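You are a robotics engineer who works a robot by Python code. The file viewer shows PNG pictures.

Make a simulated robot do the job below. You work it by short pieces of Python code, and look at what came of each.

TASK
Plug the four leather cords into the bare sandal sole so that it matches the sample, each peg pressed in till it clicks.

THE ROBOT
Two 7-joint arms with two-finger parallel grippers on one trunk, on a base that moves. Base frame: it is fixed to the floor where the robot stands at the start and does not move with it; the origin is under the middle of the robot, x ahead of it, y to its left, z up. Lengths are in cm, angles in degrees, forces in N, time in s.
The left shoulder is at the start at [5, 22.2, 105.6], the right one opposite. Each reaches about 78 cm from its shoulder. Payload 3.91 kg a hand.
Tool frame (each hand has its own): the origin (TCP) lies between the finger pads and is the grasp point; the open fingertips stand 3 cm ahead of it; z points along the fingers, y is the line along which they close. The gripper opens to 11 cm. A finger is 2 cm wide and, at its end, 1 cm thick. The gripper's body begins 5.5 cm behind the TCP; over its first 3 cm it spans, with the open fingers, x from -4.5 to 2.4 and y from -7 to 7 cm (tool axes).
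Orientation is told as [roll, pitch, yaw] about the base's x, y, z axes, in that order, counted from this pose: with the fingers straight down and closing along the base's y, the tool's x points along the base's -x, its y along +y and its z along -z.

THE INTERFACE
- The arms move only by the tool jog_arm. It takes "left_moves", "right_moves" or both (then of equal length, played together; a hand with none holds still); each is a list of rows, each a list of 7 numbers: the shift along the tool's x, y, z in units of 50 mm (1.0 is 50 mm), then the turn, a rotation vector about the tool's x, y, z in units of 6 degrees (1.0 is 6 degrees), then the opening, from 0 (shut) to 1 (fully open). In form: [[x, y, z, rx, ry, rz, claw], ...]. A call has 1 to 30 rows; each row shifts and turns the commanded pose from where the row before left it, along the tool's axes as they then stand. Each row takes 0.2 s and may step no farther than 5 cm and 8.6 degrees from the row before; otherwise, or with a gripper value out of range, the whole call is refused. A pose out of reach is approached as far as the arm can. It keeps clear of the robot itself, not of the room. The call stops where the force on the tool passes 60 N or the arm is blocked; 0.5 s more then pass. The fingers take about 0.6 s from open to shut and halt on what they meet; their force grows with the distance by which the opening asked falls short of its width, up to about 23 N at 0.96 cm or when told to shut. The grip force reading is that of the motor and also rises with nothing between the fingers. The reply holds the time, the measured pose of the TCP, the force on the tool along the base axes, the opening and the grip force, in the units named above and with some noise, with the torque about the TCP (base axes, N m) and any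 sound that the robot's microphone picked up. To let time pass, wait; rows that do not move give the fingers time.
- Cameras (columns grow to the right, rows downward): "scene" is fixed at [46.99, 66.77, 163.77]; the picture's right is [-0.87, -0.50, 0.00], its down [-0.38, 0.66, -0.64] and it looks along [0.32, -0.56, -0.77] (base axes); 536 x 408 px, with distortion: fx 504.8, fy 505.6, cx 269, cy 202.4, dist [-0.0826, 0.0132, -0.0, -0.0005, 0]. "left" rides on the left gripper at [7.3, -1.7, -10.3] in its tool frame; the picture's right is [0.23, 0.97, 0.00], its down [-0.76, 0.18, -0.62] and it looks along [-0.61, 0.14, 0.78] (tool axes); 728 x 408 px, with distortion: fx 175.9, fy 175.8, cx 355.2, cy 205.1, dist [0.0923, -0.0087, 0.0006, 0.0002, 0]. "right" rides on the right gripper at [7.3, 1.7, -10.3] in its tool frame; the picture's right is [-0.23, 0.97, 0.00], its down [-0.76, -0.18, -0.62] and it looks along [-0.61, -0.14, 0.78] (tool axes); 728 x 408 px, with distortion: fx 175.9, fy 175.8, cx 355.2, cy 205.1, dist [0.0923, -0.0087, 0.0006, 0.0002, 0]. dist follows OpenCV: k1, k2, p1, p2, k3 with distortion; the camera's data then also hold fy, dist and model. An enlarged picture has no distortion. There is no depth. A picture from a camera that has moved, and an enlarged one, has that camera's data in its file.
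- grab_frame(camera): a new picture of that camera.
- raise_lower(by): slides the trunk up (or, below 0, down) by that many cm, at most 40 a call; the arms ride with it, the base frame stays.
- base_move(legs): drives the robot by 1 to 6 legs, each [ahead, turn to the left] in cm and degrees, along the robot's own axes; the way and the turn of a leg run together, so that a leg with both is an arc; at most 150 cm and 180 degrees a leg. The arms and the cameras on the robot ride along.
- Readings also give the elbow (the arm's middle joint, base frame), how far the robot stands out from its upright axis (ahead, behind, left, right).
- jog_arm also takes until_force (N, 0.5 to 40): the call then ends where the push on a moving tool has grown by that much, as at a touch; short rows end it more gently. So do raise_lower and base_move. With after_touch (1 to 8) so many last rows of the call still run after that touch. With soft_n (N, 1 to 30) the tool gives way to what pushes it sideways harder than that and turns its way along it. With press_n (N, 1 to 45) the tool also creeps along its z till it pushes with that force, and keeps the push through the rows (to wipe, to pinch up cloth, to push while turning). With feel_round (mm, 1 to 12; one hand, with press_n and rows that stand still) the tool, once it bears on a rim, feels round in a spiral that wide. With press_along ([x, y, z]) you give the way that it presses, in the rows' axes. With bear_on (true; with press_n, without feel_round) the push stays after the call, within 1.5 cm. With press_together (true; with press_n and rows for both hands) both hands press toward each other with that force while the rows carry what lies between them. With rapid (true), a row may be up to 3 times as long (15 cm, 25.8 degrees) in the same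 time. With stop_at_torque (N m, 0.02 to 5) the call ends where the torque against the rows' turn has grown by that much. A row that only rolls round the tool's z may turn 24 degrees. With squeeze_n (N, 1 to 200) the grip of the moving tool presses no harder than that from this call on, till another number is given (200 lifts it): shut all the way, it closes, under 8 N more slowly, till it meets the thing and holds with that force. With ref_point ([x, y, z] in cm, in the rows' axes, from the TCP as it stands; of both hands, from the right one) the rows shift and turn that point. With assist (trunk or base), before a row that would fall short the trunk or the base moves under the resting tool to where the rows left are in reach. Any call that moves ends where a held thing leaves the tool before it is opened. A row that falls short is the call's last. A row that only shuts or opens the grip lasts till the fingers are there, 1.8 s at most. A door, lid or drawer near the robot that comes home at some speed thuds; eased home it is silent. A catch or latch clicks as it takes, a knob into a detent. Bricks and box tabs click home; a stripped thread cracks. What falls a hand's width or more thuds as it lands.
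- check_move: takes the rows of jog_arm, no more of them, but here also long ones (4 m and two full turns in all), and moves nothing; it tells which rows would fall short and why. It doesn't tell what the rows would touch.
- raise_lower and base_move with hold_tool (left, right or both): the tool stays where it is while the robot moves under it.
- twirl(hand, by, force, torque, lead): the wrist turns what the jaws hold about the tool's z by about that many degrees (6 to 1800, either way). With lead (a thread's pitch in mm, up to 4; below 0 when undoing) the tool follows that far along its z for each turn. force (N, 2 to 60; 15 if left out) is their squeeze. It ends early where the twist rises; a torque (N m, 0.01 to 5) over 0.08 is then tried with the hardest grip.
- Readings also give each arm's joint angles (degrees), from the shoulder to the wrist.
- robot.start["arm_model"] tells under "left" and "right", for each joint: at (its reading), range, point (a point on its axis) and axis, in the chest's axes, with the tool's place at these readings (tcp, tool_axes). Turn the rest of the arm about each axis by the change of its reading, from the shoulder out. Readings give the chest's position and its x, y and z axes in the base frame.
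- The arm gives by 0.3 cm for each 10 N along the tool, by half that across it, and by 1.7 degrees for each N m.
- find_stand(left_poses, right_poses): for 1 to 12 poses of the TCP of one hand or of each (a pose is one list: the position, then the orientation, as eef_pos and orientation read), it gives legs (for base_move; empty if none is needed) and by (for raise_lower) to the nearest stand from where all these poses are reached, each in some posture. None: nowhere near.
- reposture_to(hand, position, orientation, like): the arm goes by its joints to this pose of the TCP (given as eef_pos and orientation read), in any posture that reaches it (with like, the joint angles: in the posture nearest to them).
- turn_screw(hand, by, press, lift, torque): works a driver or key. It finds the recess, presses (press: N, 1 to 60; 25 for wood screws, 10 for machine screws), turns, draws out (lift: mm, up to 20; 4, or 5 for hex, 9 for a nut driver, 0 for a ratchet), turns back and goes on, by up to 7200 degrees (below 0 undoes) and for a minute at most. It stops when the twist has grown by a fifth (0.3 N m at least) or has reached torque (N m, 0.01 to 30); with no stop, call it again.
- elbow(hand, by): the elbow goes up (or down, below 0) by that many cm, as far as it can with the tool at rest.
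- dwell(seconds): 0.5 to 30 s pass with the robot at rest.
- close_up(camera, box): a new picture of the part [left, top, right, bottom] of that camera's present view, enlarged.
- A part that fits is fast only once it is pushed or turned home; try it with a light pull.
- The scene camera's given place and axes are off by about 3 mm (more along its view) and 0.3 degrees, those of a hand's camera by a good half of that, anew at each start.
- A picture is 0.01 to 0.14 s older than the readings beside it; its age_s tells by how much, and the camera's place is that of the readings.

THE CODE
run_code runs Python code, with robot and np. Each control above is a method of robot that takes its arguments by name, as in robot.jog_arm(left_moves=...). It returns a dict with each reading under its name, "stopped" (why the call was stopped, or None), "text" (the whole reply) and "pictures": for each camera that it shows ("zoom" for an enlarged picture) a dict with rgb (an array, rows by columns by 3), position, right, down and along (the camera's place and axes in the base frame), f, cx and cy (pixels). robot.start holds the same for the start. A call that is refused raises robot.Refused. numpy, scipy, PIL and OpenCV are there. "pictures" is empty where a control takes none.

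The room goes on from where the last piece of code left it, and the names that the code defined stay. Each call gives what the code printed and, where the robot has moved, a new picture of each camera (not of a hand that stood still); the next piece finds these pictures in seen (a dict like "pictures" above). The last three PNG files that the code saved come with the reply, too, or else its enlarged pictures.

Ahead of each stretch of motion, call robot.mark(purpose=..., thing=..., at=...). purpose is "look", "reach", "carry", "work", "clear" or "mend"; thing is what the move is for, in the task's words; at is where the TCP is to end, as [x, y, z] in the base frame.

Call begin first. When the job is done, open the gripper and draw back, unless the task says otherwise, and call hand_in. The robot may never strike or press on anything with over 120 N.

Request:
begin()

```text
The code runs in /workdir/runs/start0.
t: 0.0
left_eef_pos: [41.68, 34.13, 122.53]
left_orientation: [0.0, 0.0, 0.1]
left_ft_force: [0.4, -0.4, 0.8]
left_moment: [-0.01, 0.01, 0.01]
left_gripper_width: 11.01
left_grasp_force: 0.1
left_joint angles: [-23.2, 145.7, 40.8, 59.8, 134.4, -114.6, 11.7]
left_elbow: [16.53, 37.87, 128.23]
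right_eef_pos: [39.6, -7.08, 118.61]
right_orientation: [0.1, 0.0, 0.0]
right_ft_force: [0.9, 0.4, 0.2]
right_moment: [-0.02, 0.01, -0.02]
right_gripper_width: 11.02
right_grasp_force: 0.1
right_joint angles: [130.0, 17.6, -85.6, 72.4, -55.9, 115.2, -115.8]
right_elbow: [27.01, -29.34, 124.44]
trunk travel left (down, up): [-29.8, 18.5]
robot x, y, heading: [0.08, 0.12, -0.1]
stands out: [46.2, 29.3, 45.1, 35.8]
chest position: [-0.07, 0.06, 105.57]
chest axes: [[1.0, 0.0, 0.0], [0.0, 1.0, 0.0], [0.0, 0.0, 1.0]]
at 0 s; pictures: scene, right, left
```

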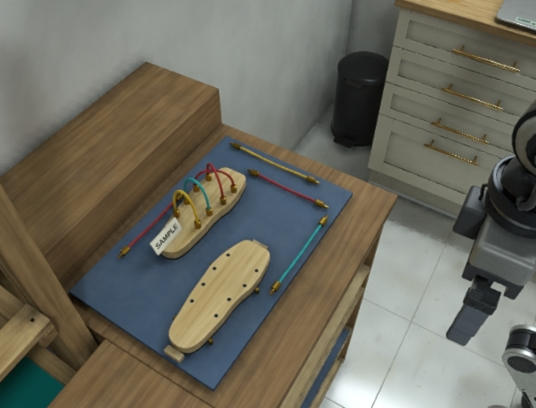

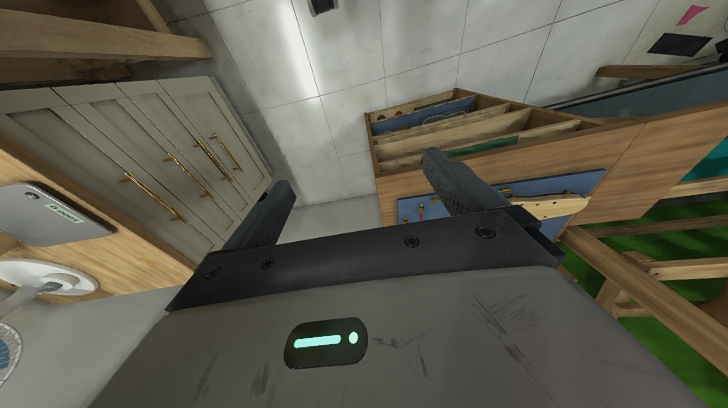

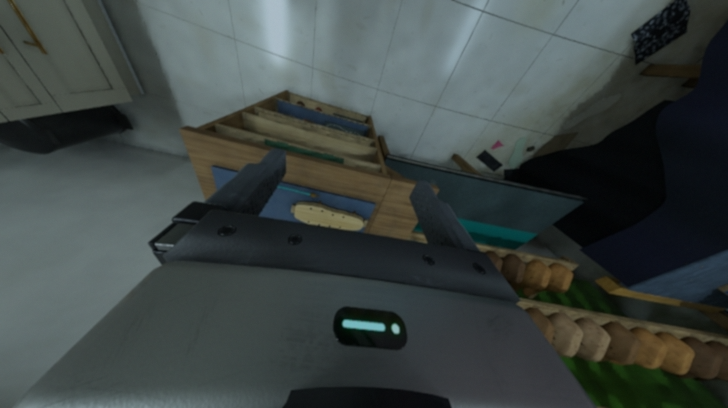

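```python
from PIL import Image
import cv2
print(robot.start.keys())
for k,v in robot.start['pictures'].items():
    print(k,{a:b for a,b in v.items() if a!='rgb'})
print(robot.start['arm_model'])
z1=robot.close_up(camera='scene',box=[135,150,265,270])['pictures']['zoom']
z2=robot.close_up(camera='scene',box=[150,225,290,375])['pictures']['zoom']
z3=robot.close_up(camera='scene',box=[215,125,355,305])['pictures']['zoom']
for i,z in enumerate([z1,z2,z3]):
    print(z['rgb'].shape,{a:b for a,b in z.items() if a!='rgb'})
    Image.fromarray(z['rgb']).save(f'z{i}.png')
```

```text
dict_keys(['stopped', 'text', 't', 'left_eef_pos', 'left_orientation', 'left_ft_force', 'left_moment', 'left_gripper_width', 'left_grasp_force', 'left_joint angles', 'left_elbow', 'right_eef_pos', 'right_orientation', 'right_ft_force', 'right_moment', 'right_gripper_width', 'right_grasp_force', 'right_joint angles', 'right_elbow', 'trunk travel left (down, up)', 'robot x, y, heading', 'stands out', 'chest position', 'chest axes', 'pictures', 'arm_model'])
scene {'position': array([ 46.99,  66.77, 163.77]), 'right': array([-0.8667, -0.4988,  0.    ]), 'down': array([-0.382 ,  0.6638, -0.643 ]), 'along': array([ 0.3207, -0.5573, -0.7659]), 'f': 504.8, 'cx': 269.0, 'cy': 202.4, 'fy': 505.6, 'dist': array([-0.0826,  0.0132, -0.    , -0.0005,  0.    ]), 'model': 'radial', 'age_s': 0.035}
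right {'position': array([ 32.64,  -5.35, 128.69]), 'right': array([0.2283, 0.9736, 0.0018]), 'down': array([ 0.7608, -0.1795,  0.6236]), 'along': array([ 0.6075, -0.141 , -0.7817]), 'f': 175.9, 'cx': 355.2, 'cy': 205.1, 'fy': 175.8, 'dist': array([ 0.0923, -0.0087,  0.0006,  0.0002,  0.    ]), 'model': 'radial', 'age_s': 0.044}
left {'position': array([ 34.5 ,  32.5 , 132.78]), 'right': array([-2.274e-01,  9.738e-01, -5.000e-04]), 'down': array([0.7605, 0.1778, 0.6245]), 'along': array([ 0.6083,  0.1417, -0.781 ]), 'f': 175.9, 'cx': 355.2, 'cy': 205.1, 'fy': 175.8, 'dist': array([ 0.0923, -0.0087,  0.0006,  0.0002,  0.    ]), 'model': 'radial', 'age_s': 0.035}
{'left': {'at': [-23.2, 145.71, 40.8, 59.81, 134.39, -114.59, 11.66], 'range': [[-66.0, 170.0], [-23.0, 147.0], [-147.0, 147.0], [2.0, 144.0], [-164.0, 164.0], [-115.0, 115.0], [-172.0, 172.0]], 'point': [[5.0, 15.78, 0.0], [5.0, 22.22, 0.0], [7.91, 27.25, 6.78], [16.37, 37.91, 22.68], [24.29, 37.74, 27.79], [41.73, 34.15, 35.95], [41.73, 34.15, 30.45]], 'axis': [[0.0, -1.0, 0.0], [0.9191, 0.0, -0.3939], [-0.3255, -0.5634, -0.7594], [0.4326, 0.6254, -0.6494], [-0.8904, 0.1833, -0.4166], [-0.2015, -0.9795, -0.0003], [-0.0006, -0.0001, 1.0]], 'slides': [False, False, False, False, False, False, False], 'tcp': [41.74, 34.15, 16.95], 'tool_axes': [[-1.0, -0.0006, -0.0006], [-0.0006, 1.0, 0.0001], [0.0006, 0.0001, -1.0]]}, 'right': {'at': [130.02, 17.59, -85.61, 72.38, -55.85, 115.16, -115.78], 'range': [[-66.0, 170.0], [-23.0, 147.0], [-147.0, 147.0], [2.0, 144.0], [-164.0, 164.0], [-115.0, 115.0], [-172.0, 172.0]], 'point': [[5.0, -15.78, 0.0], [5.0, -22.22, 0.0], [11.52, -24.92, 5.47], [27.09, -29.32, 18.75], [32.0, -22.96, 23.69], [39.72, -7.01, 32.04], [39.72, -7.01, 26.54]], 'axis': [[0.0, -1.0, 0.0], [0.6431, 0.0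, -0.7658], [0.73, -0.3022, 0.613], [-0.6589, -0.073, 0.7487], [0.394, 0.8144, 0.4262], [-0.9002, 0.4355, -0.0001], [0.0005, 0.001, -1.0]], 'slides': [False, False, False, False, False, False, False], 'tcp': [39.73, -7.0, 13.04], 'tool_axes': [[-1.0, 0.0007, -0.0005], [0.0007, 1.0, 0.001], [0.0005, 0.001, -1.0]]}}
(408, 536, 3) {'position': array([ 46.99,  66.77, 163.77]), 'right': array([-0.8667, -0.4988,  0.    ]), 'down': array([-0.382 ,  0.6638, -0.643 ]), 'along': array([ 0.3207, -0.5573, -0.7659]), 'f': 1708.4, 'cx': 503.0, 'cy': 178.1, 'age_s': 0.035}
(408, 536, 3) {'position': array([ 46.99,  66.77, 163.77]), 'right': array([-0.8667, -0.4988,  0.    ]), 'down': array([-0.382 ,  0.6638, -0.643 ]), 'along': array([ 0.3207, -0.5573, -0.7659]), 'f': 1354.8, 'cx': 401.3, 'cy': -60.7, 'age_s': 0.035}
(408, 536, 3) {'position': array([ 46.99,  66.77, 163.77]), 'right': array([-0.8667, -0.4988,  0.    ]), 'down': array([-0.382 ,  0.6638, -0.643 ]), 'along': array([ 0.3207, -0.5573, -0.7659]), 'f': 1140.8, 'cx': 231.4, 'cy': 175.5, 'age_s': 0.035}
at 0 s; pictures: z0.png, z1.png, z2.png
```

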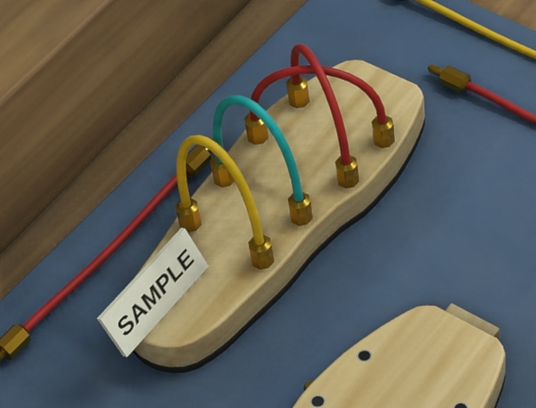

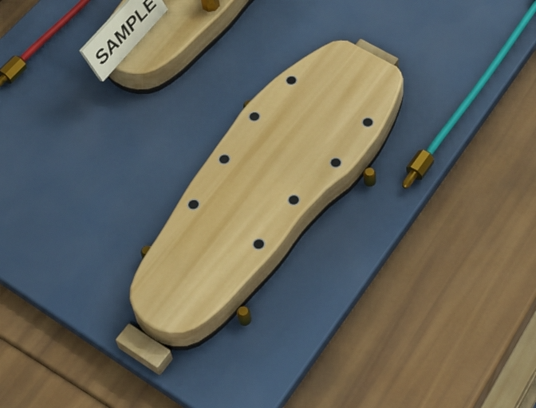

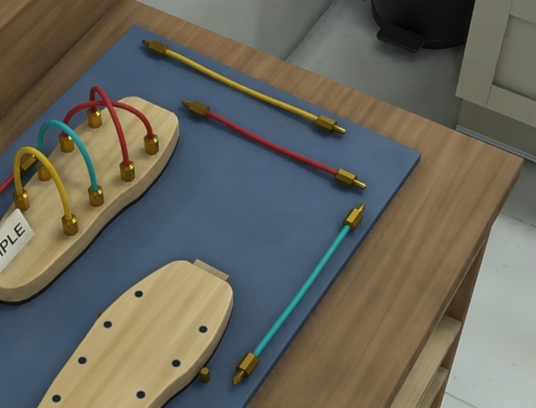

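```python
def zoom(cam,box,name=None,scale=2):
    z=robot.close_up(camera=cam,box=box)['pictures']['zoom']
    if name:
        im=Image.fromarray(z['rgb']); im=im.resize((im.width*scale,im.height*scale),Image.BICUBIC); im.save(name)
    return z
za=zoom('scene',[175,150,255,210],'a.png')
zb=zoom('scene',[150,170,230,240],'b.png')
zc=zoom('scene',[110,185,210,265],'c.png')
```

```text
at 0 s; pictures: a.png, b.png, c.png
```

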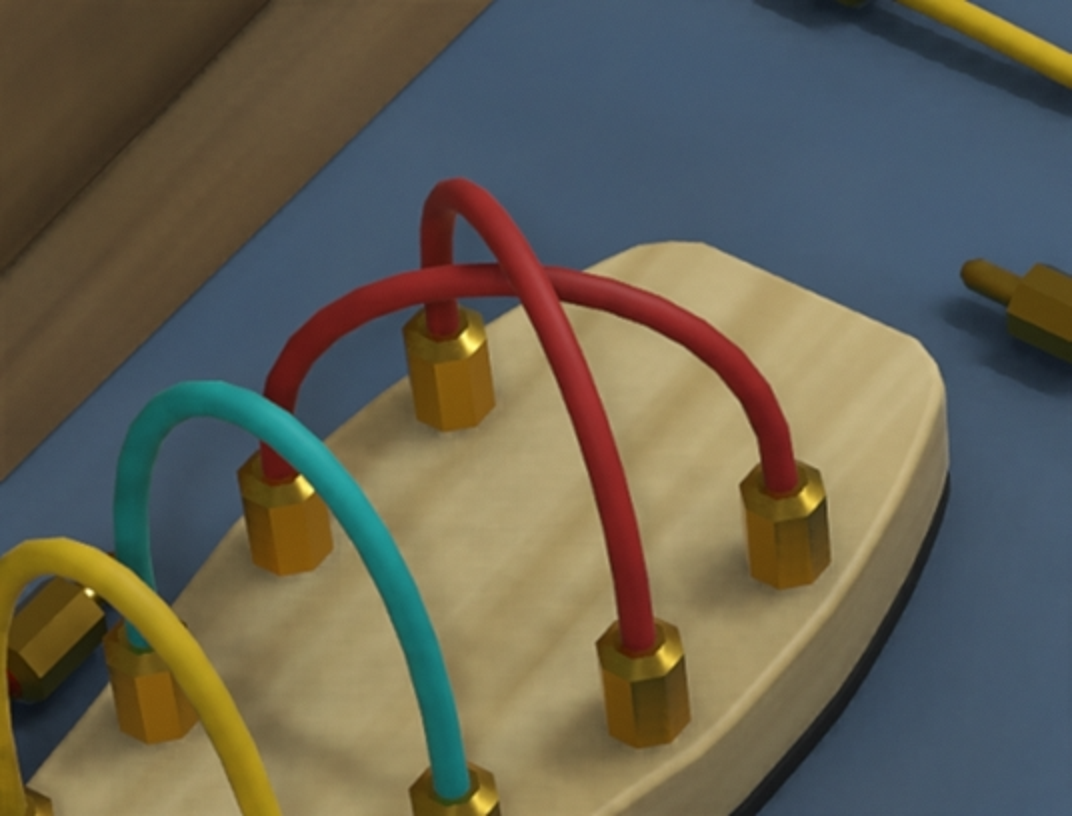

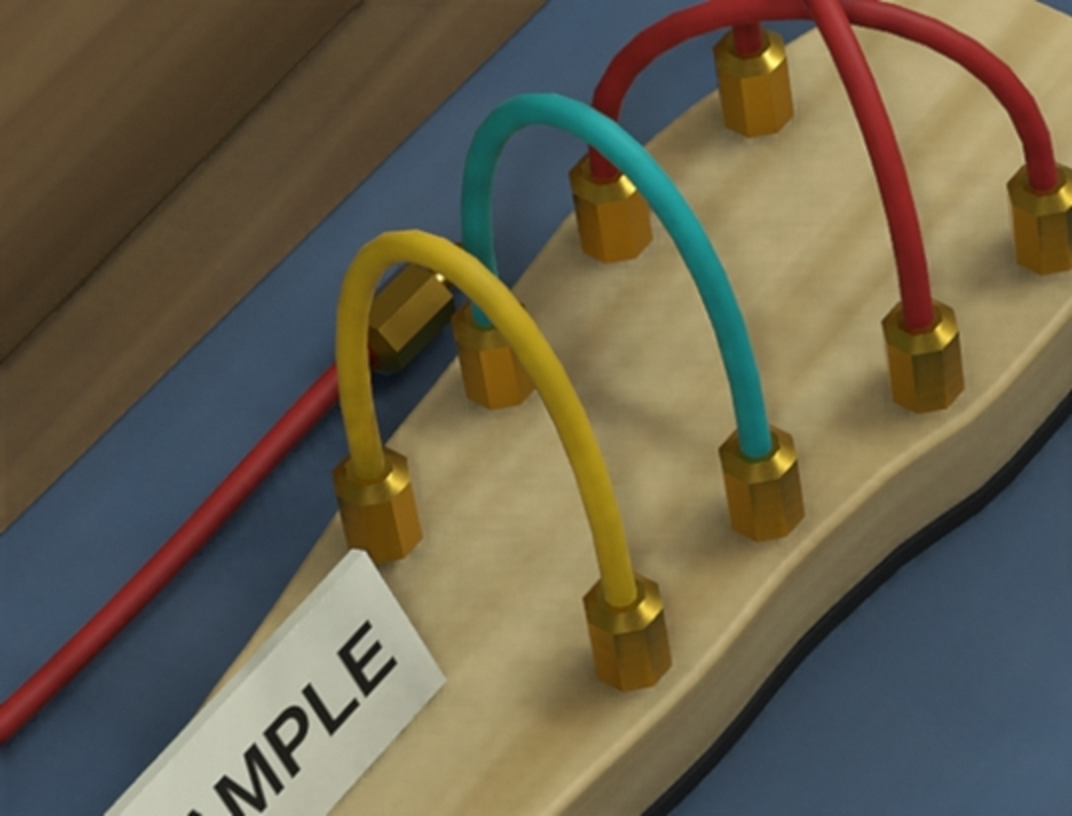

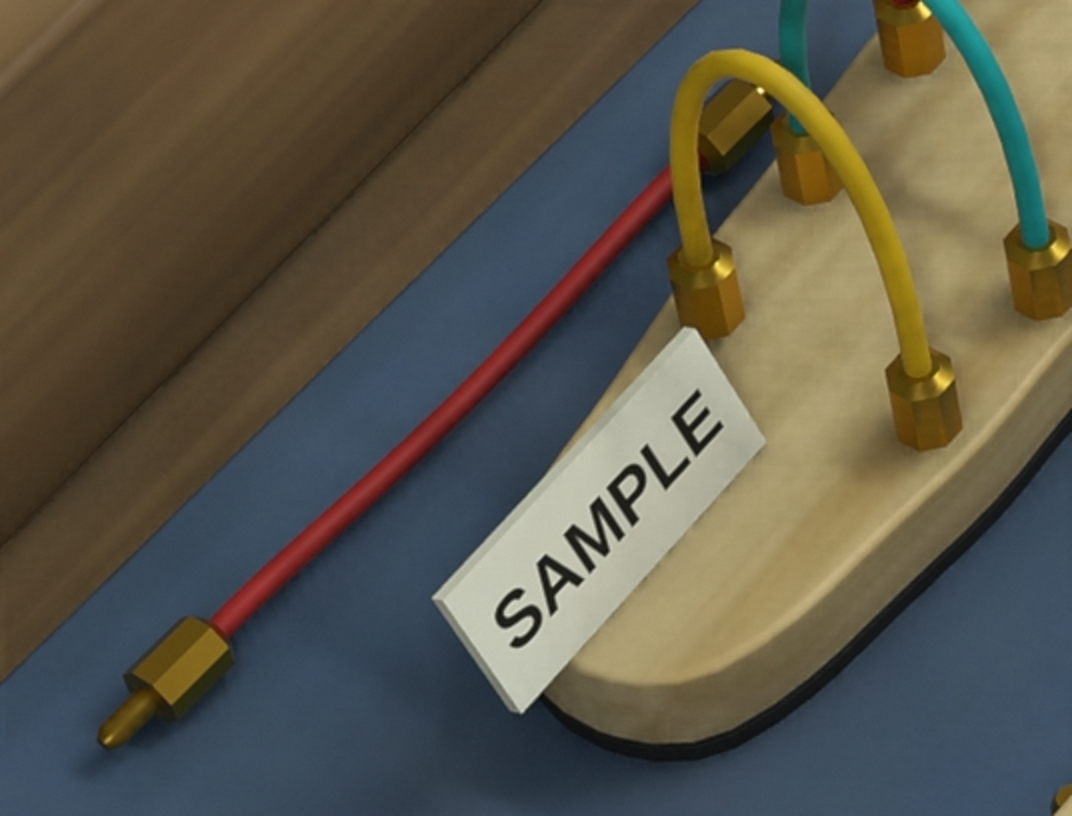

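```python
zl=zoom('left',[270,175,390,245],'a.png')
zr=zoom('right',[490,160,620,235],'b.png')
zr2=zoom('right',[385,180,475,235],'c.png')
for z in (zl,zr,zr2): print(z['rgb'].shape,{a:b for a,b in z.items() if a!='rgb'})
```

```text
(409, 728, 3) {'position': array([ 34.5 ,  32.5 , 132.78]), 'right': array([-2.274e-01,  9.738e-01, -5.000e-04]), 'down': array([0.7605, 0.1778, 0.6245]), 'along': array([ 0.6083,  0.1417, -0.781 ]), 'f': 1032.2, 'cx': 507.3, 'cy': 175.8, 'age_s': 0.035}
(409, 728, 3) {'position': array([ 32.64,  -5.35, 128.69]), 'right': array([0.2283, 0.9736, 0.0018]), 'down': array([ 0.7608, -0.1795,  0.6236]), 'along': array([ 0.6075, -0.141 , -0.7817]), 'f': 1006.6, 'cx': -669.9, 'cy': 245.9, 'age_s': 0.044}
(409, 728, 3) {'position': array([ 32.64,  -5.35, 128.69]), 'right': array([0.2283, 0.9736, 0.0018]), 'down': array([ 0.7608, -0.1795,  0.6236]), 'along': array([ 0.6075, -0.141 , -0.7817]), 'f': 1311.8, 'cx': -176.8, 'cy': 186.6, 'age_s': 0.044}
at 0 s; pictures: a.png, b.png, c.png
```

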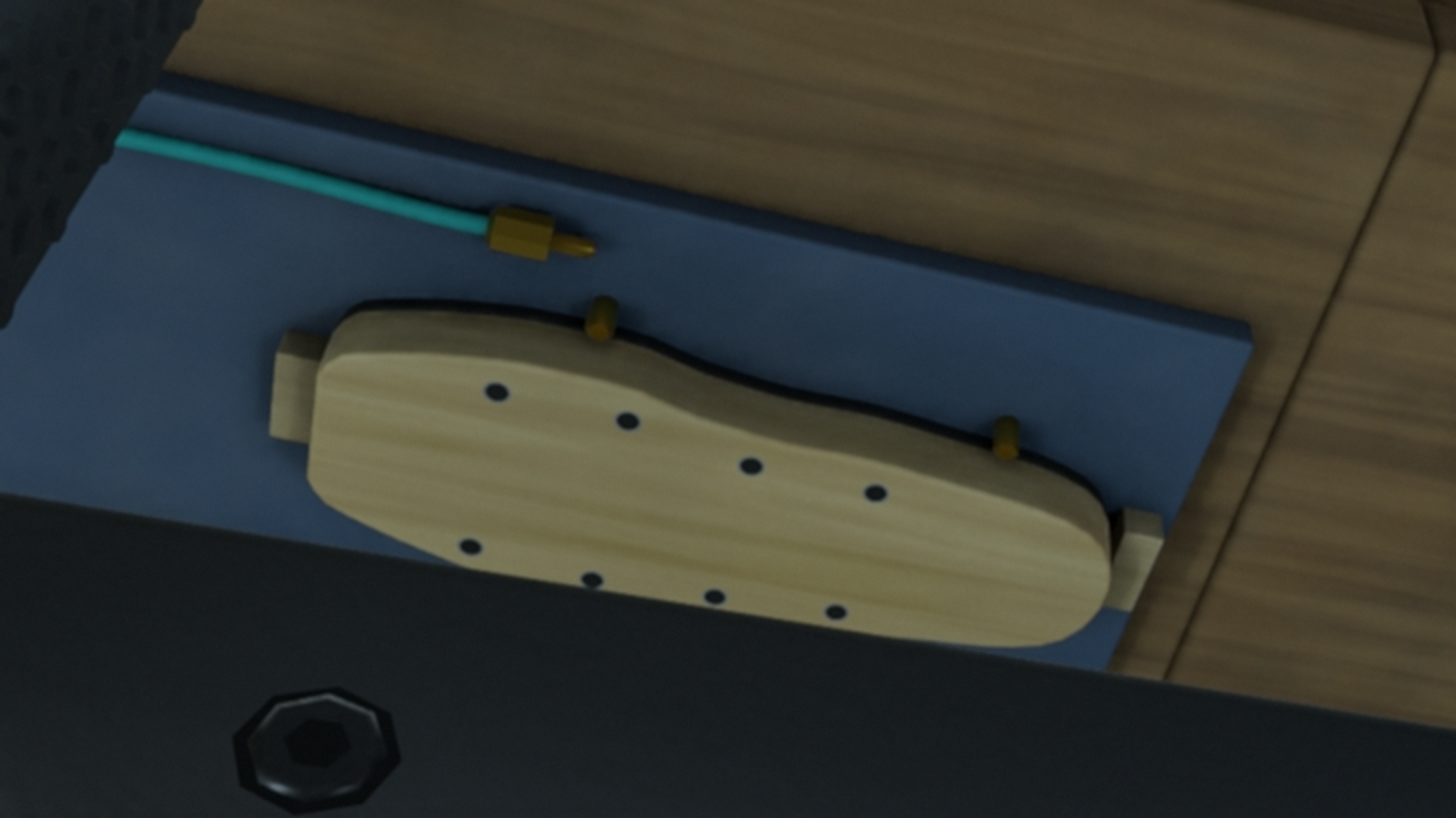

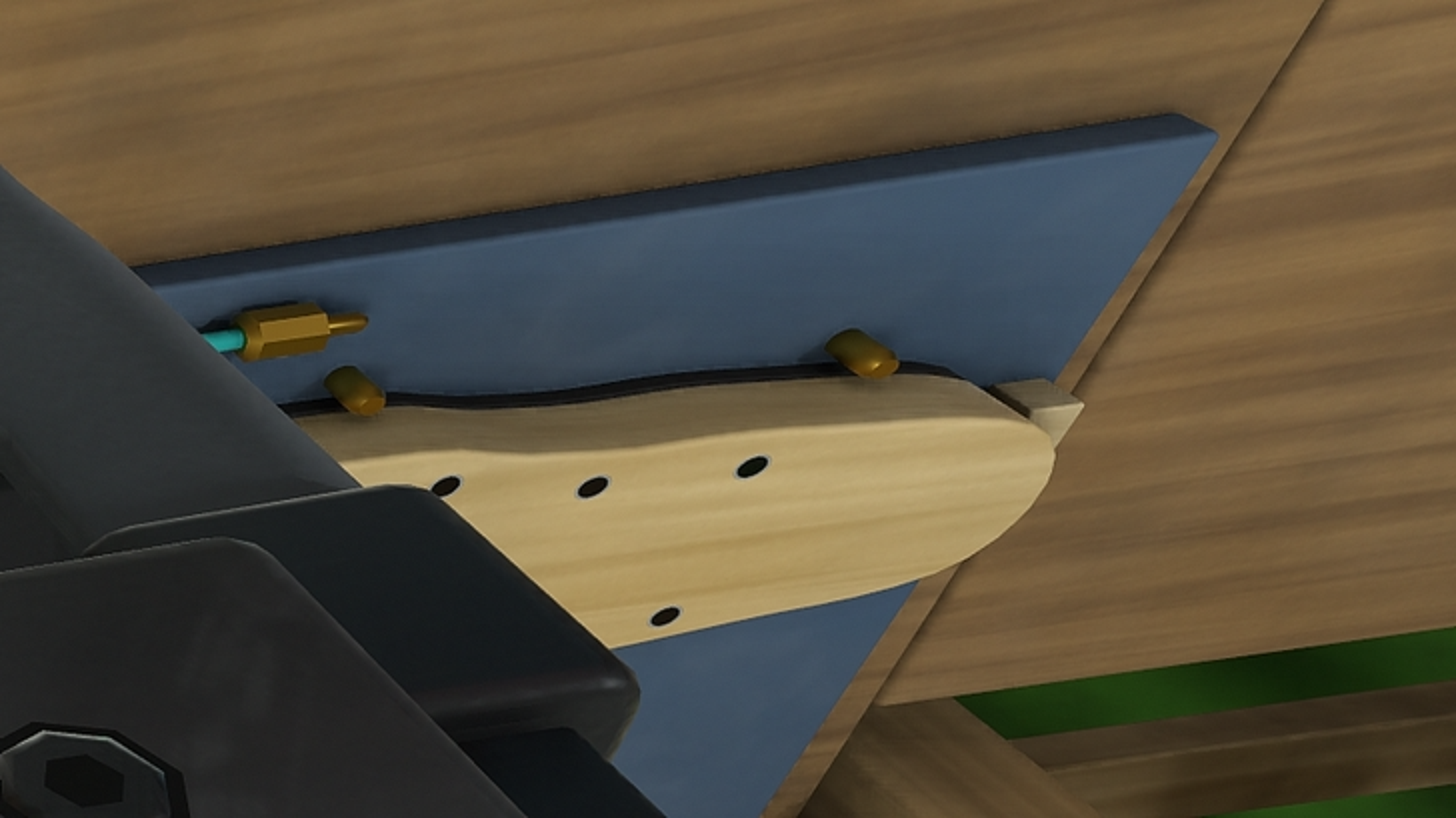

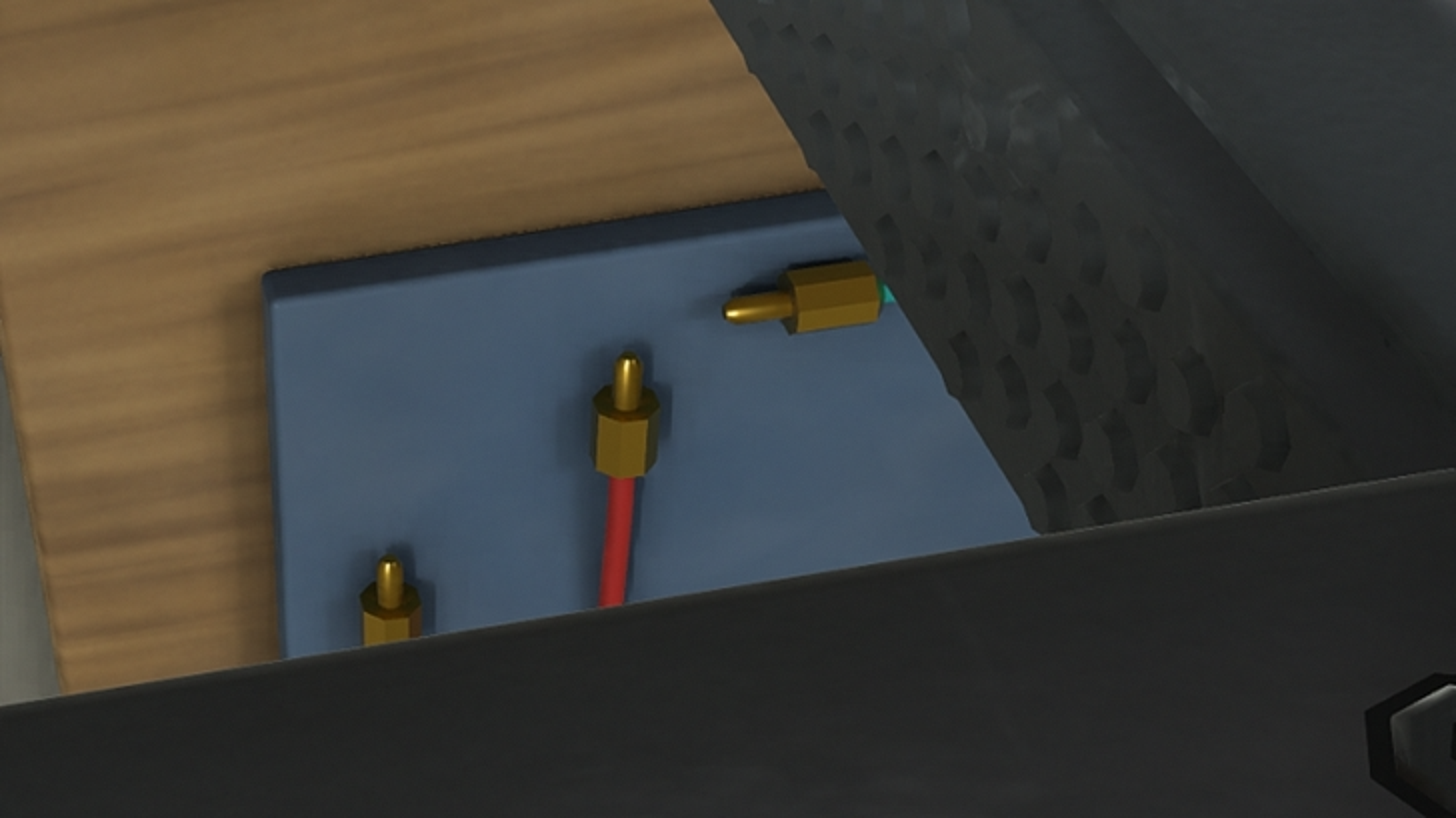

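```python
np.set_printoptions(precision=2,suppress=True,linewidth=150)
def ray(z,u,v,s=1):
    # u,v in picture scaled by s
    u=(u+0.5)/s-0.5; v=(v+0.5)/s-0.5
    if 'dist' in z:
        K=np.array([[z['f'],0,z['cx']],[0,z['fy'],z['cy']],[0,0,1]])
        x,y=cv2.undistortPoints(np.array([[[u,v]]],float),K,np.array(z['dist'],float))[0,0]
    else:
        x=(u-z['cx'])/z['f']; y=(v-z['cy'])/z['f']
    d=np.array(z['along'])+x*np.array(z['right'])+y*np.array(z['down'])
    return np.array(z['position'],float),d/np.linalg.norm(d)
def tri(*rays):
    A=np.zeros((3,3));b=np.zeros(3)
    for o,d in rays:
        P=np.eye(3)-np.outer(d,d);A+=P;b+=P@o
    p=np.linalg.solve(A,b)
    return p,np.array([np.linalg.norm(np.cross(p-o,d)) for o,d in rays])
def onz(r,h):
    o,d=r; return o+d*(h-o[2])/d[2]
def proj(z,p,s=1):
    q=np.array(p,float)-z['position']; x=q@z['right']/(q@z['along']); y=q@z['down']/(q@z['along'])
    if 'dist' in z:
        k1,k2,p1,p2,k3=z['dist'];r2=x*x+y*y;g=1+k1*r2+k2*r2*r2
        x,y=x*g+2*p1*x*y+p2*(r2+2*x*x),y*g+p1*(r2+2*y*y)+2*p2*x*y
    return (np.array([z['cx']+z['f']*x,z['cy']+z.get('fy',z['f'])*y])+0.5)*s-0.5
def dark(z,u,v,r=8):
    g=z['rgb'].astype(float)[...,0]
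    u0,v0=int(round(u)),int(round(v))
    w=g[v0-r:v0+r+1,u0-r:u0+r+1]
    th=(np.percentile(w,80)+w[r-1:r+2,r-1:r+2].mean())/2
    from scipy import ndimage as ni
    l,n=ni.label(w<th); m=l==l[r,r]
    yy,xx=np.nonzero(m); return xx.mean()+u0-r,yy.mean()+v0-r
Hs={'N1':(368,122),'N2':(336,162),'N3':(294,200),'N4':(259,244),'F1':(291,80),'F2':(254,117),'F3':(224,159),'F4':(193,204)}
Hl={'N1':(497,392),'N2':(628,421),'N3':(751,466),'N4':(875,493),'F1':(470,547),'F2':(592,580),'F3':(714,597),'F4':(836,612)}
Hr={'N3':(593,487),'N4':(752,467),'F4':(665,616)}
H={}
for k in Hs:
    rs=[ray(z2,*dark(z2,*Hs[k])),ray(zl,*Hl[k],2)]
    p,e=tri(*rs); H[k]=p; print(k,p,e)
    if k in Hr: print('   3:',*tri(*rs,ray(zr,*Hr[k],2)), ' LR',*tri(rs[1],ray(zr,*Hr[k],2)))
print('teal tip',*tri(ray(z2,405,187),ray(zl,595,248,2),ray(zr,368,321,2)))
print('teal tip2',*tri(ray(z3,364,205),ray(zr2,724,313,2)))
print('red tip',*tri(ray(z3,367,187),ray(zr2,630,353,2)))
print('yel tip',*tri(ray(z3,346,131),ray(zr2,390,557,2)))
S=robot.start['pictures']['scene']
print('mat corner',*tri(ray(S,213,388),ray(zl,1252,345,2),ray(zr,1217,133,2)))
za=zoom('scene',[225,130,335,215],'a.png')
zb=zoom('scene',[255,205,345,300],'b.png')
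```

```text
N1 [72.36 27.08 89.78] [0.18 0.18]
N2 [72.58 30.64 89.79] [0.17 0.17]
N3 [73.44 34.17 89.79] [0.18 0.18]
   3: [73.51 34.14 89.79] [0.24 0.12 0.13]  LR [73.55 34.05 89.9 ] [0.01 0.01]
N4 [73.66 37.72 89.78] [0.18 0.18]
   3: [73.71 37.7  89.8 ] [0.24 0.13 0.12]  LR [73.73 37.59 89.92] [0.01 0.01]
F1 [78.4  26.77 89.77] [0.2 0.2]
F2 [78.93 30.33 89.77] [0.19 0.19]
F3 [78.82 33.89 89.76] [0.2 0.2]
F4 [78.61 37.49 89.78] [0.19 0.19]
   3: [78.67 37.46 89.81] [0.25 0.13 0.13]  LR [78.69 37.36 89.93] [0.02 0.02]
teal tip [68.56 28.97 87.8 ] [0.25 0.1  0.17]
teal tip2 [67.68  8.31 87.55] [0.26 0.26]
red tip [68.26  6.47 87.64] [0.22 0.22]
yel tip [72.71  1.52 87.67] [0.21 0.21]
mat corner [68.16 47.27 87.13] [0.13 0.11 0.02]
at 0 s; pictures: a.png, b.png
```

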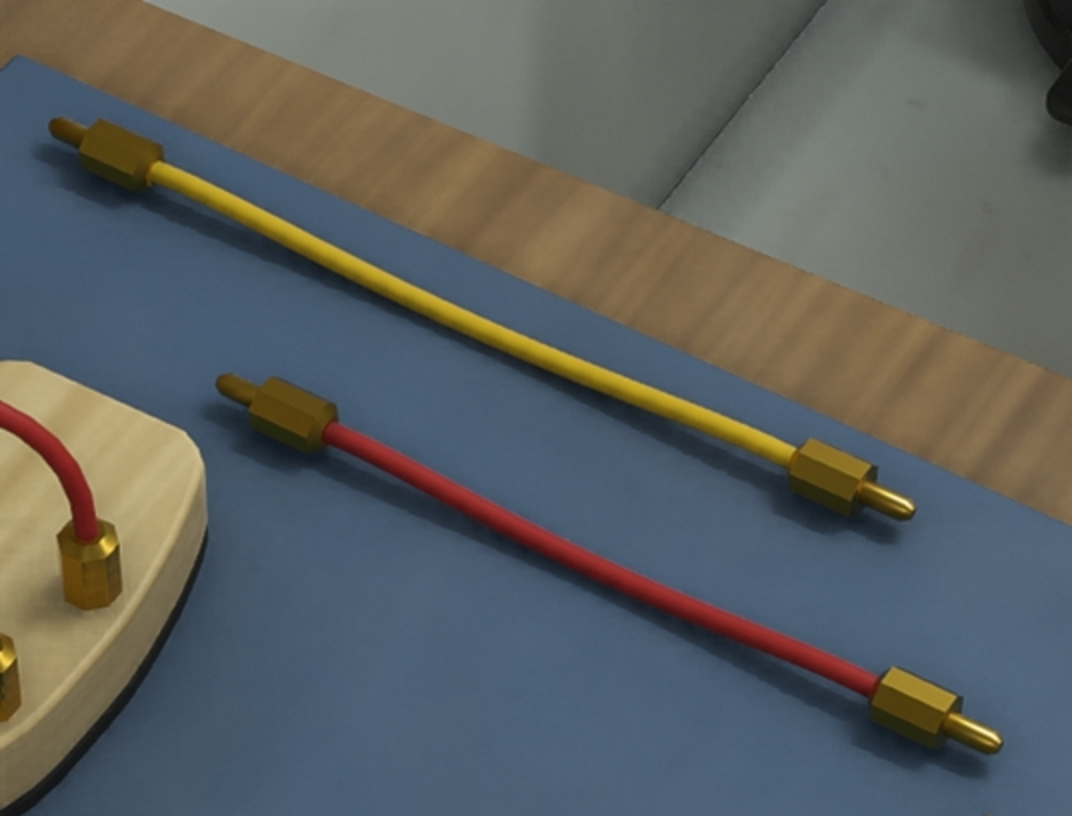

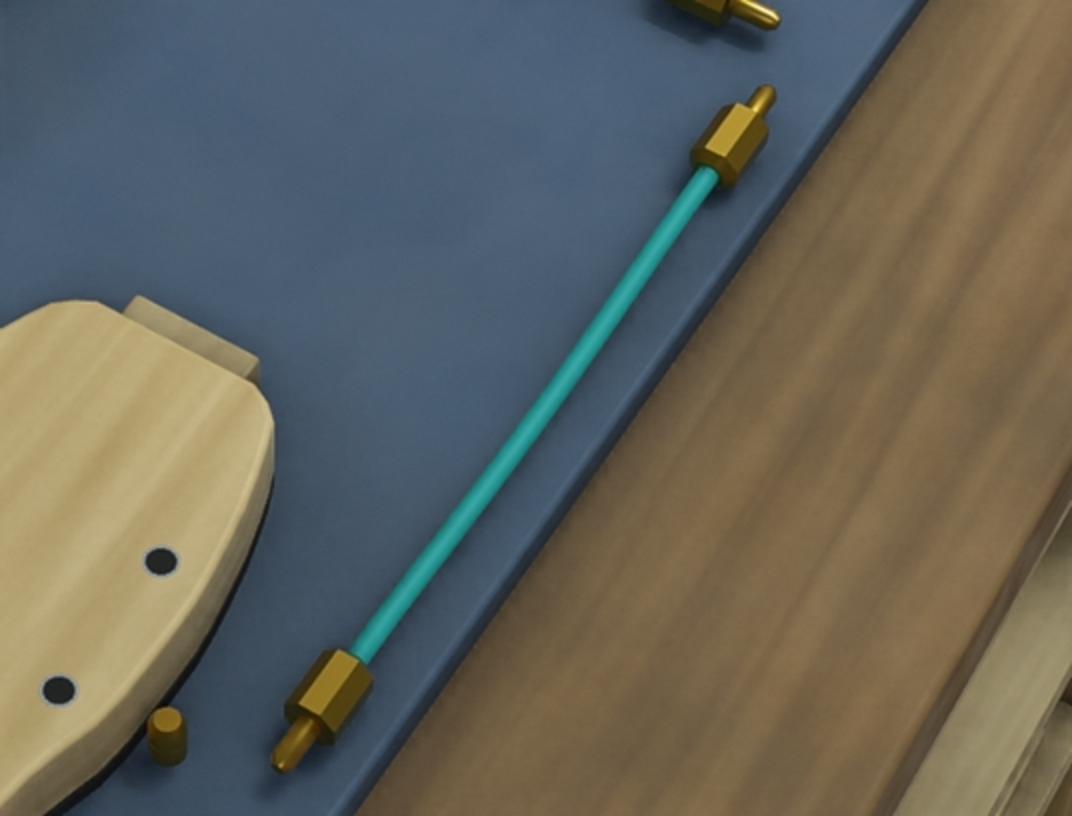

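```python
ZP=87.7
P={}
P['Y']=[onz(ray(za,*p,2),ZP) for p in [(50,125),(87,141),(158,173),(795,460),(866,492),(914,513)]]
P['R1']=[onz(ray(za,*p,2),ZP) for p in [(217,382),(256,399),(331,433),(877,688),(950,722),(1002,745)]]
P['T']=[onz(ray(zb,*p,2),ZP) for p in [(769,88),(748,118),(709,174),(353,662),(309,724),(279,769)]]
P['R2']=[onz(ray(zc,*p,2),ZP) for p in [(103,744),(149,698),(215,632),(705,157),(762,98),(762,98)]]
for k,v in P.items():
    v=np.array(v);print(k);print(v[:,:2]);print(np.linalg.norm(np.diff(v,axis=0),axis=1))
big=zoom('scene',[0,30,420,408])
def topdown(z,h,xr=(55,125),yr=(-15,70),s=12):
    xs=np.arange(xr[1],xr[0],-1/s);ys=np.arange(yr[1],yr[0],-1/s)
    X,Y=np.meshgrid(xs,ys,indexing='ij');Q=np.stack([X,Y,np.full_like(X,h)],-1)-z['position']
    a=Q@z['along'];u=z['cx']+z['f']*(Q@z['right'])/a;v=z['cy']+z['f']*(Q@z['down'])/a
    im=cv2.remap(z['rgb'],u.astype('f4'),v.astype('f4'),cv2.INTER_CUBIC)
    for x in range(int(np.ceil(xr[0]/10)*10),xr[1],10):
        r=int((xr[1]-x)*s);cv2.line(im,(0,r),(im.shape[1],r),(255,255,255),1);cv2.putText(im,f'x{x}',(2,r-2),0,0.5,(255,255,0))
    for y in range(int(np.ceil(yr[0]/10)*10),yr[1],10):
        c=int((yr[1]-y)*s);cv2.line(im,(c,0),(c,im.shape[0]),(255,255,255),1);cv2.putText(im,f'y{y}',(c+2,12),0,0.5,(255,255,0))
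    return im
Image.fromarray(topdown(big,87.1)).save('a.png')
Image.fromarray(S['rgb']).resize((1340,1020),Image.BICUBIC).save('b.png')
zz=zoom('right',[480,90,728,330],'c.png')
```

```text
Y
[[94.81  1.01]
 [93.8   1.04]
 [91.85  1.12]
 [75.37  1.8 ]
 [73.63  1.88]
 [72.48  1.91]]
[ 1.01  1.95 16.49  1.73  1.15]
R1
[[87.29  6.01]
 [86.29  6.02]
 [84.37  6.07]
 [70.99  6.64]
 [69.3   6.71]
 [68.11  6.74]]
[ 1.    1.92 13.39  1.7   1.18]
T
[[67.49  8.61]
 [67.52  9.62]
 [67.58 11.47]
 [68.34 26.26]
 [68.4  27.95]
 [68.41 29.14]]
[ 1.01  1.85 14.81  1.69  1.19]
R2
[[96.09 36.49]
 [96.03 35.33]
 [95.95 33.62]
 [95.04 20.12]
 [94.98 18.33]
 [94.98 18.33]]
[ 1.17  1.71 13.53  1.79  0.  ]
at 0 s; pictures: a.png, b.png, c.png
```

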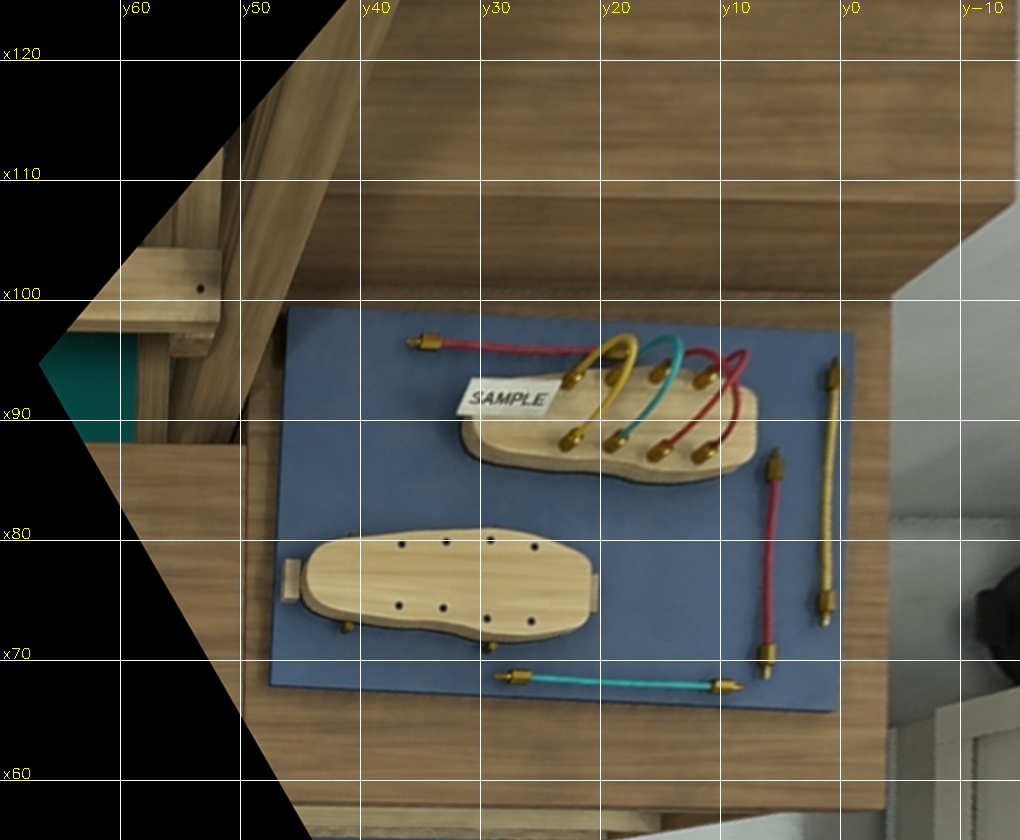

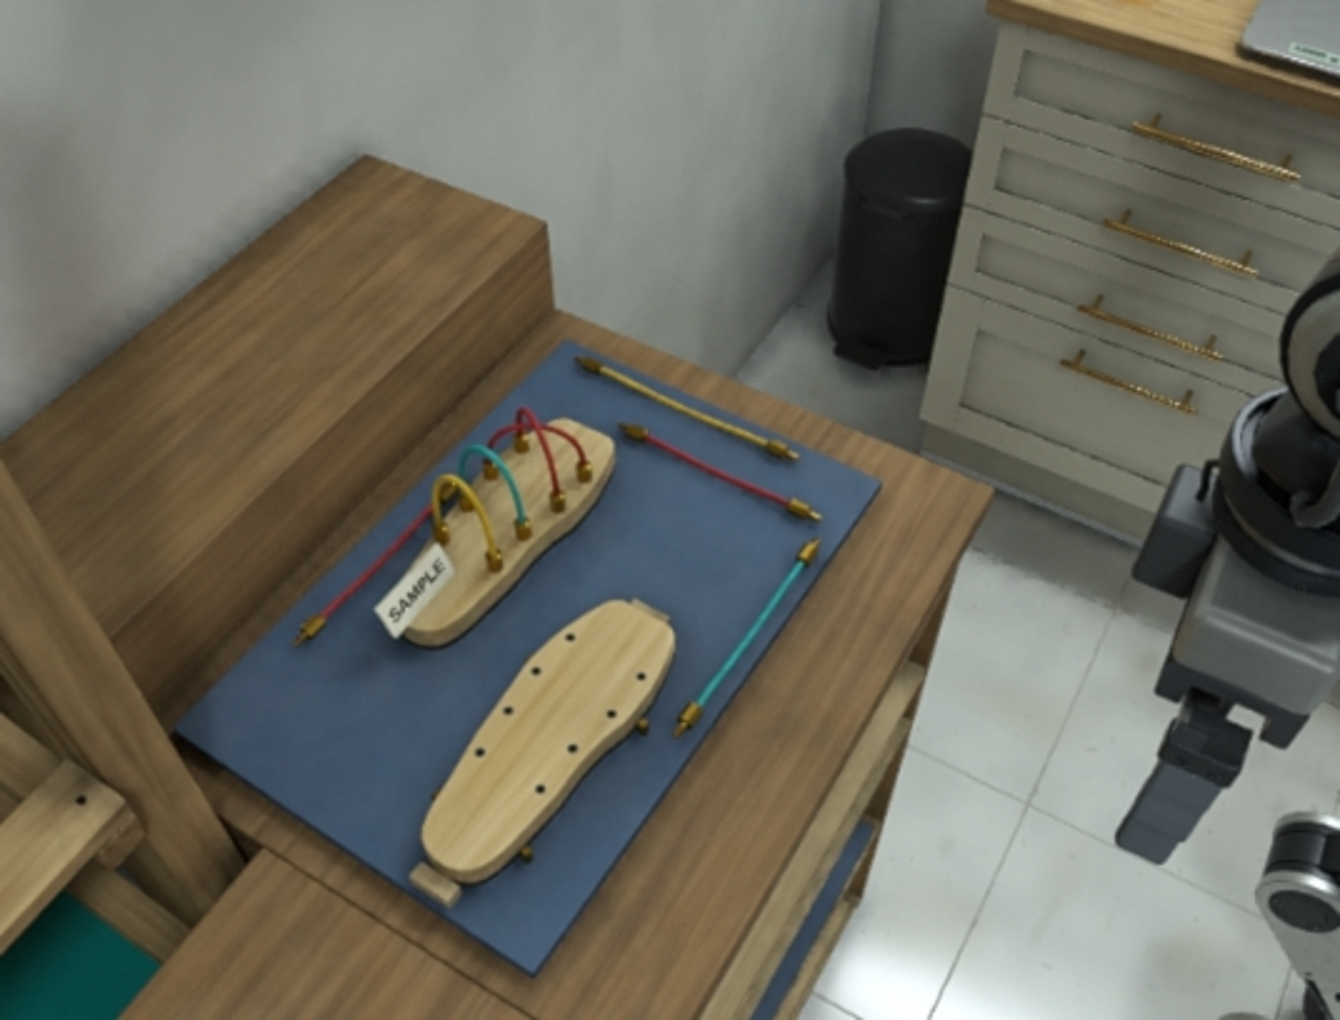

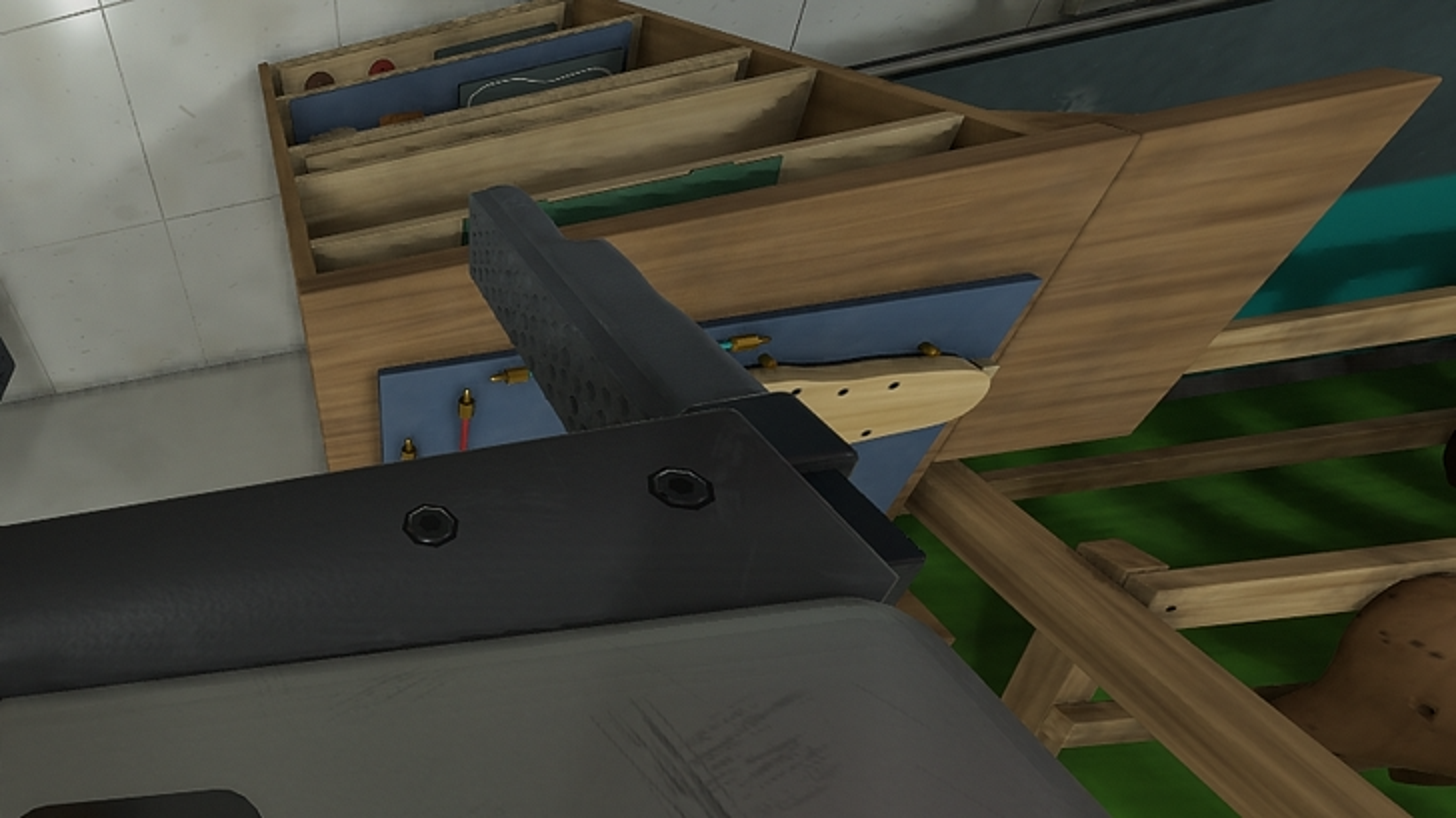

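```python
R0=robot.start['pictures']['right'];L0=robot.start['pictures']['left']
for h in (0,5,10,20): print(h,onz(ray(R0,322,12),h))
print('furniture foot',onz(ray(R0,365,113),0),onz(ray(L0,287,91),0),onz(ray(L0,371,116),0))
print('cabinet foot',onz(ray(R0,211,77),0),onz(ray(R0,272,178),0),onz(ray(S,368,180),0))
for nm,kw in [('R2 down L',dict(left_poses=[[96,34.5,90,0,0,90]])),('R2 down R',dict(right_poses=[[96,34.5,90,0,0,90]])),
              ('F L',dict(left_poses=[[81,30,93,0,45,0]])),('F R',dict(right_poses=[[81,30,93,0,45,0]])),
              ('both',dict(left_poses=[[81,30,93,0,35,0]],right_poses=[[71,30,93,0,45,180]]))]:
    r=robot.find_stand(**kw);print(nm,r['text'])
f1=zoom('scene',[430,260,520,355],'a.png')
f2=zoom('right',[200,165,320,265],'b.png')
f3=zoom('right',[405,135,535,230],'c.png')
```

```text
0 [ 14.25 -17.08   0.  ]
5 [ 14.96 -16.62   5.  ]
10 [ 15.68 -16.17  10.  ]
20 [ 17.11 -15.25  20.  ]
furniture foot [59.56 -4.9   0.  ] [59.51 -5.01  0.  ] [60.21 49.43  0.  ]
cabinet foot [ 24.42 -86.32   0.  ] [ 89.41 -88.27   0.  ] [ 84.1  -85.38   0.  ]
R2 down L legs: [[0.0, 45.0], [31.82, 0.0], [0.0, -105.0]]
by: 0.0
R2 down R legs: [[0.0, 63.4], [67.08, 0.0], [0.0, -3.4]]
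by: 0.0
F L legs: [[0.0, -26.6], [83.85, 0.0], [0.0, 26.6]]
by: 0.0
F R legs: [[0.0, 53.1], [37.5, 0.0], [0.0, 6.9]]
by: 0.0
both legs: [[0.0, 63.4], [67.08, 0.0], [0.0, -123.4]]
by: 0.0
at 0 s; pictures: scene, a.png, b.png, c.png
```

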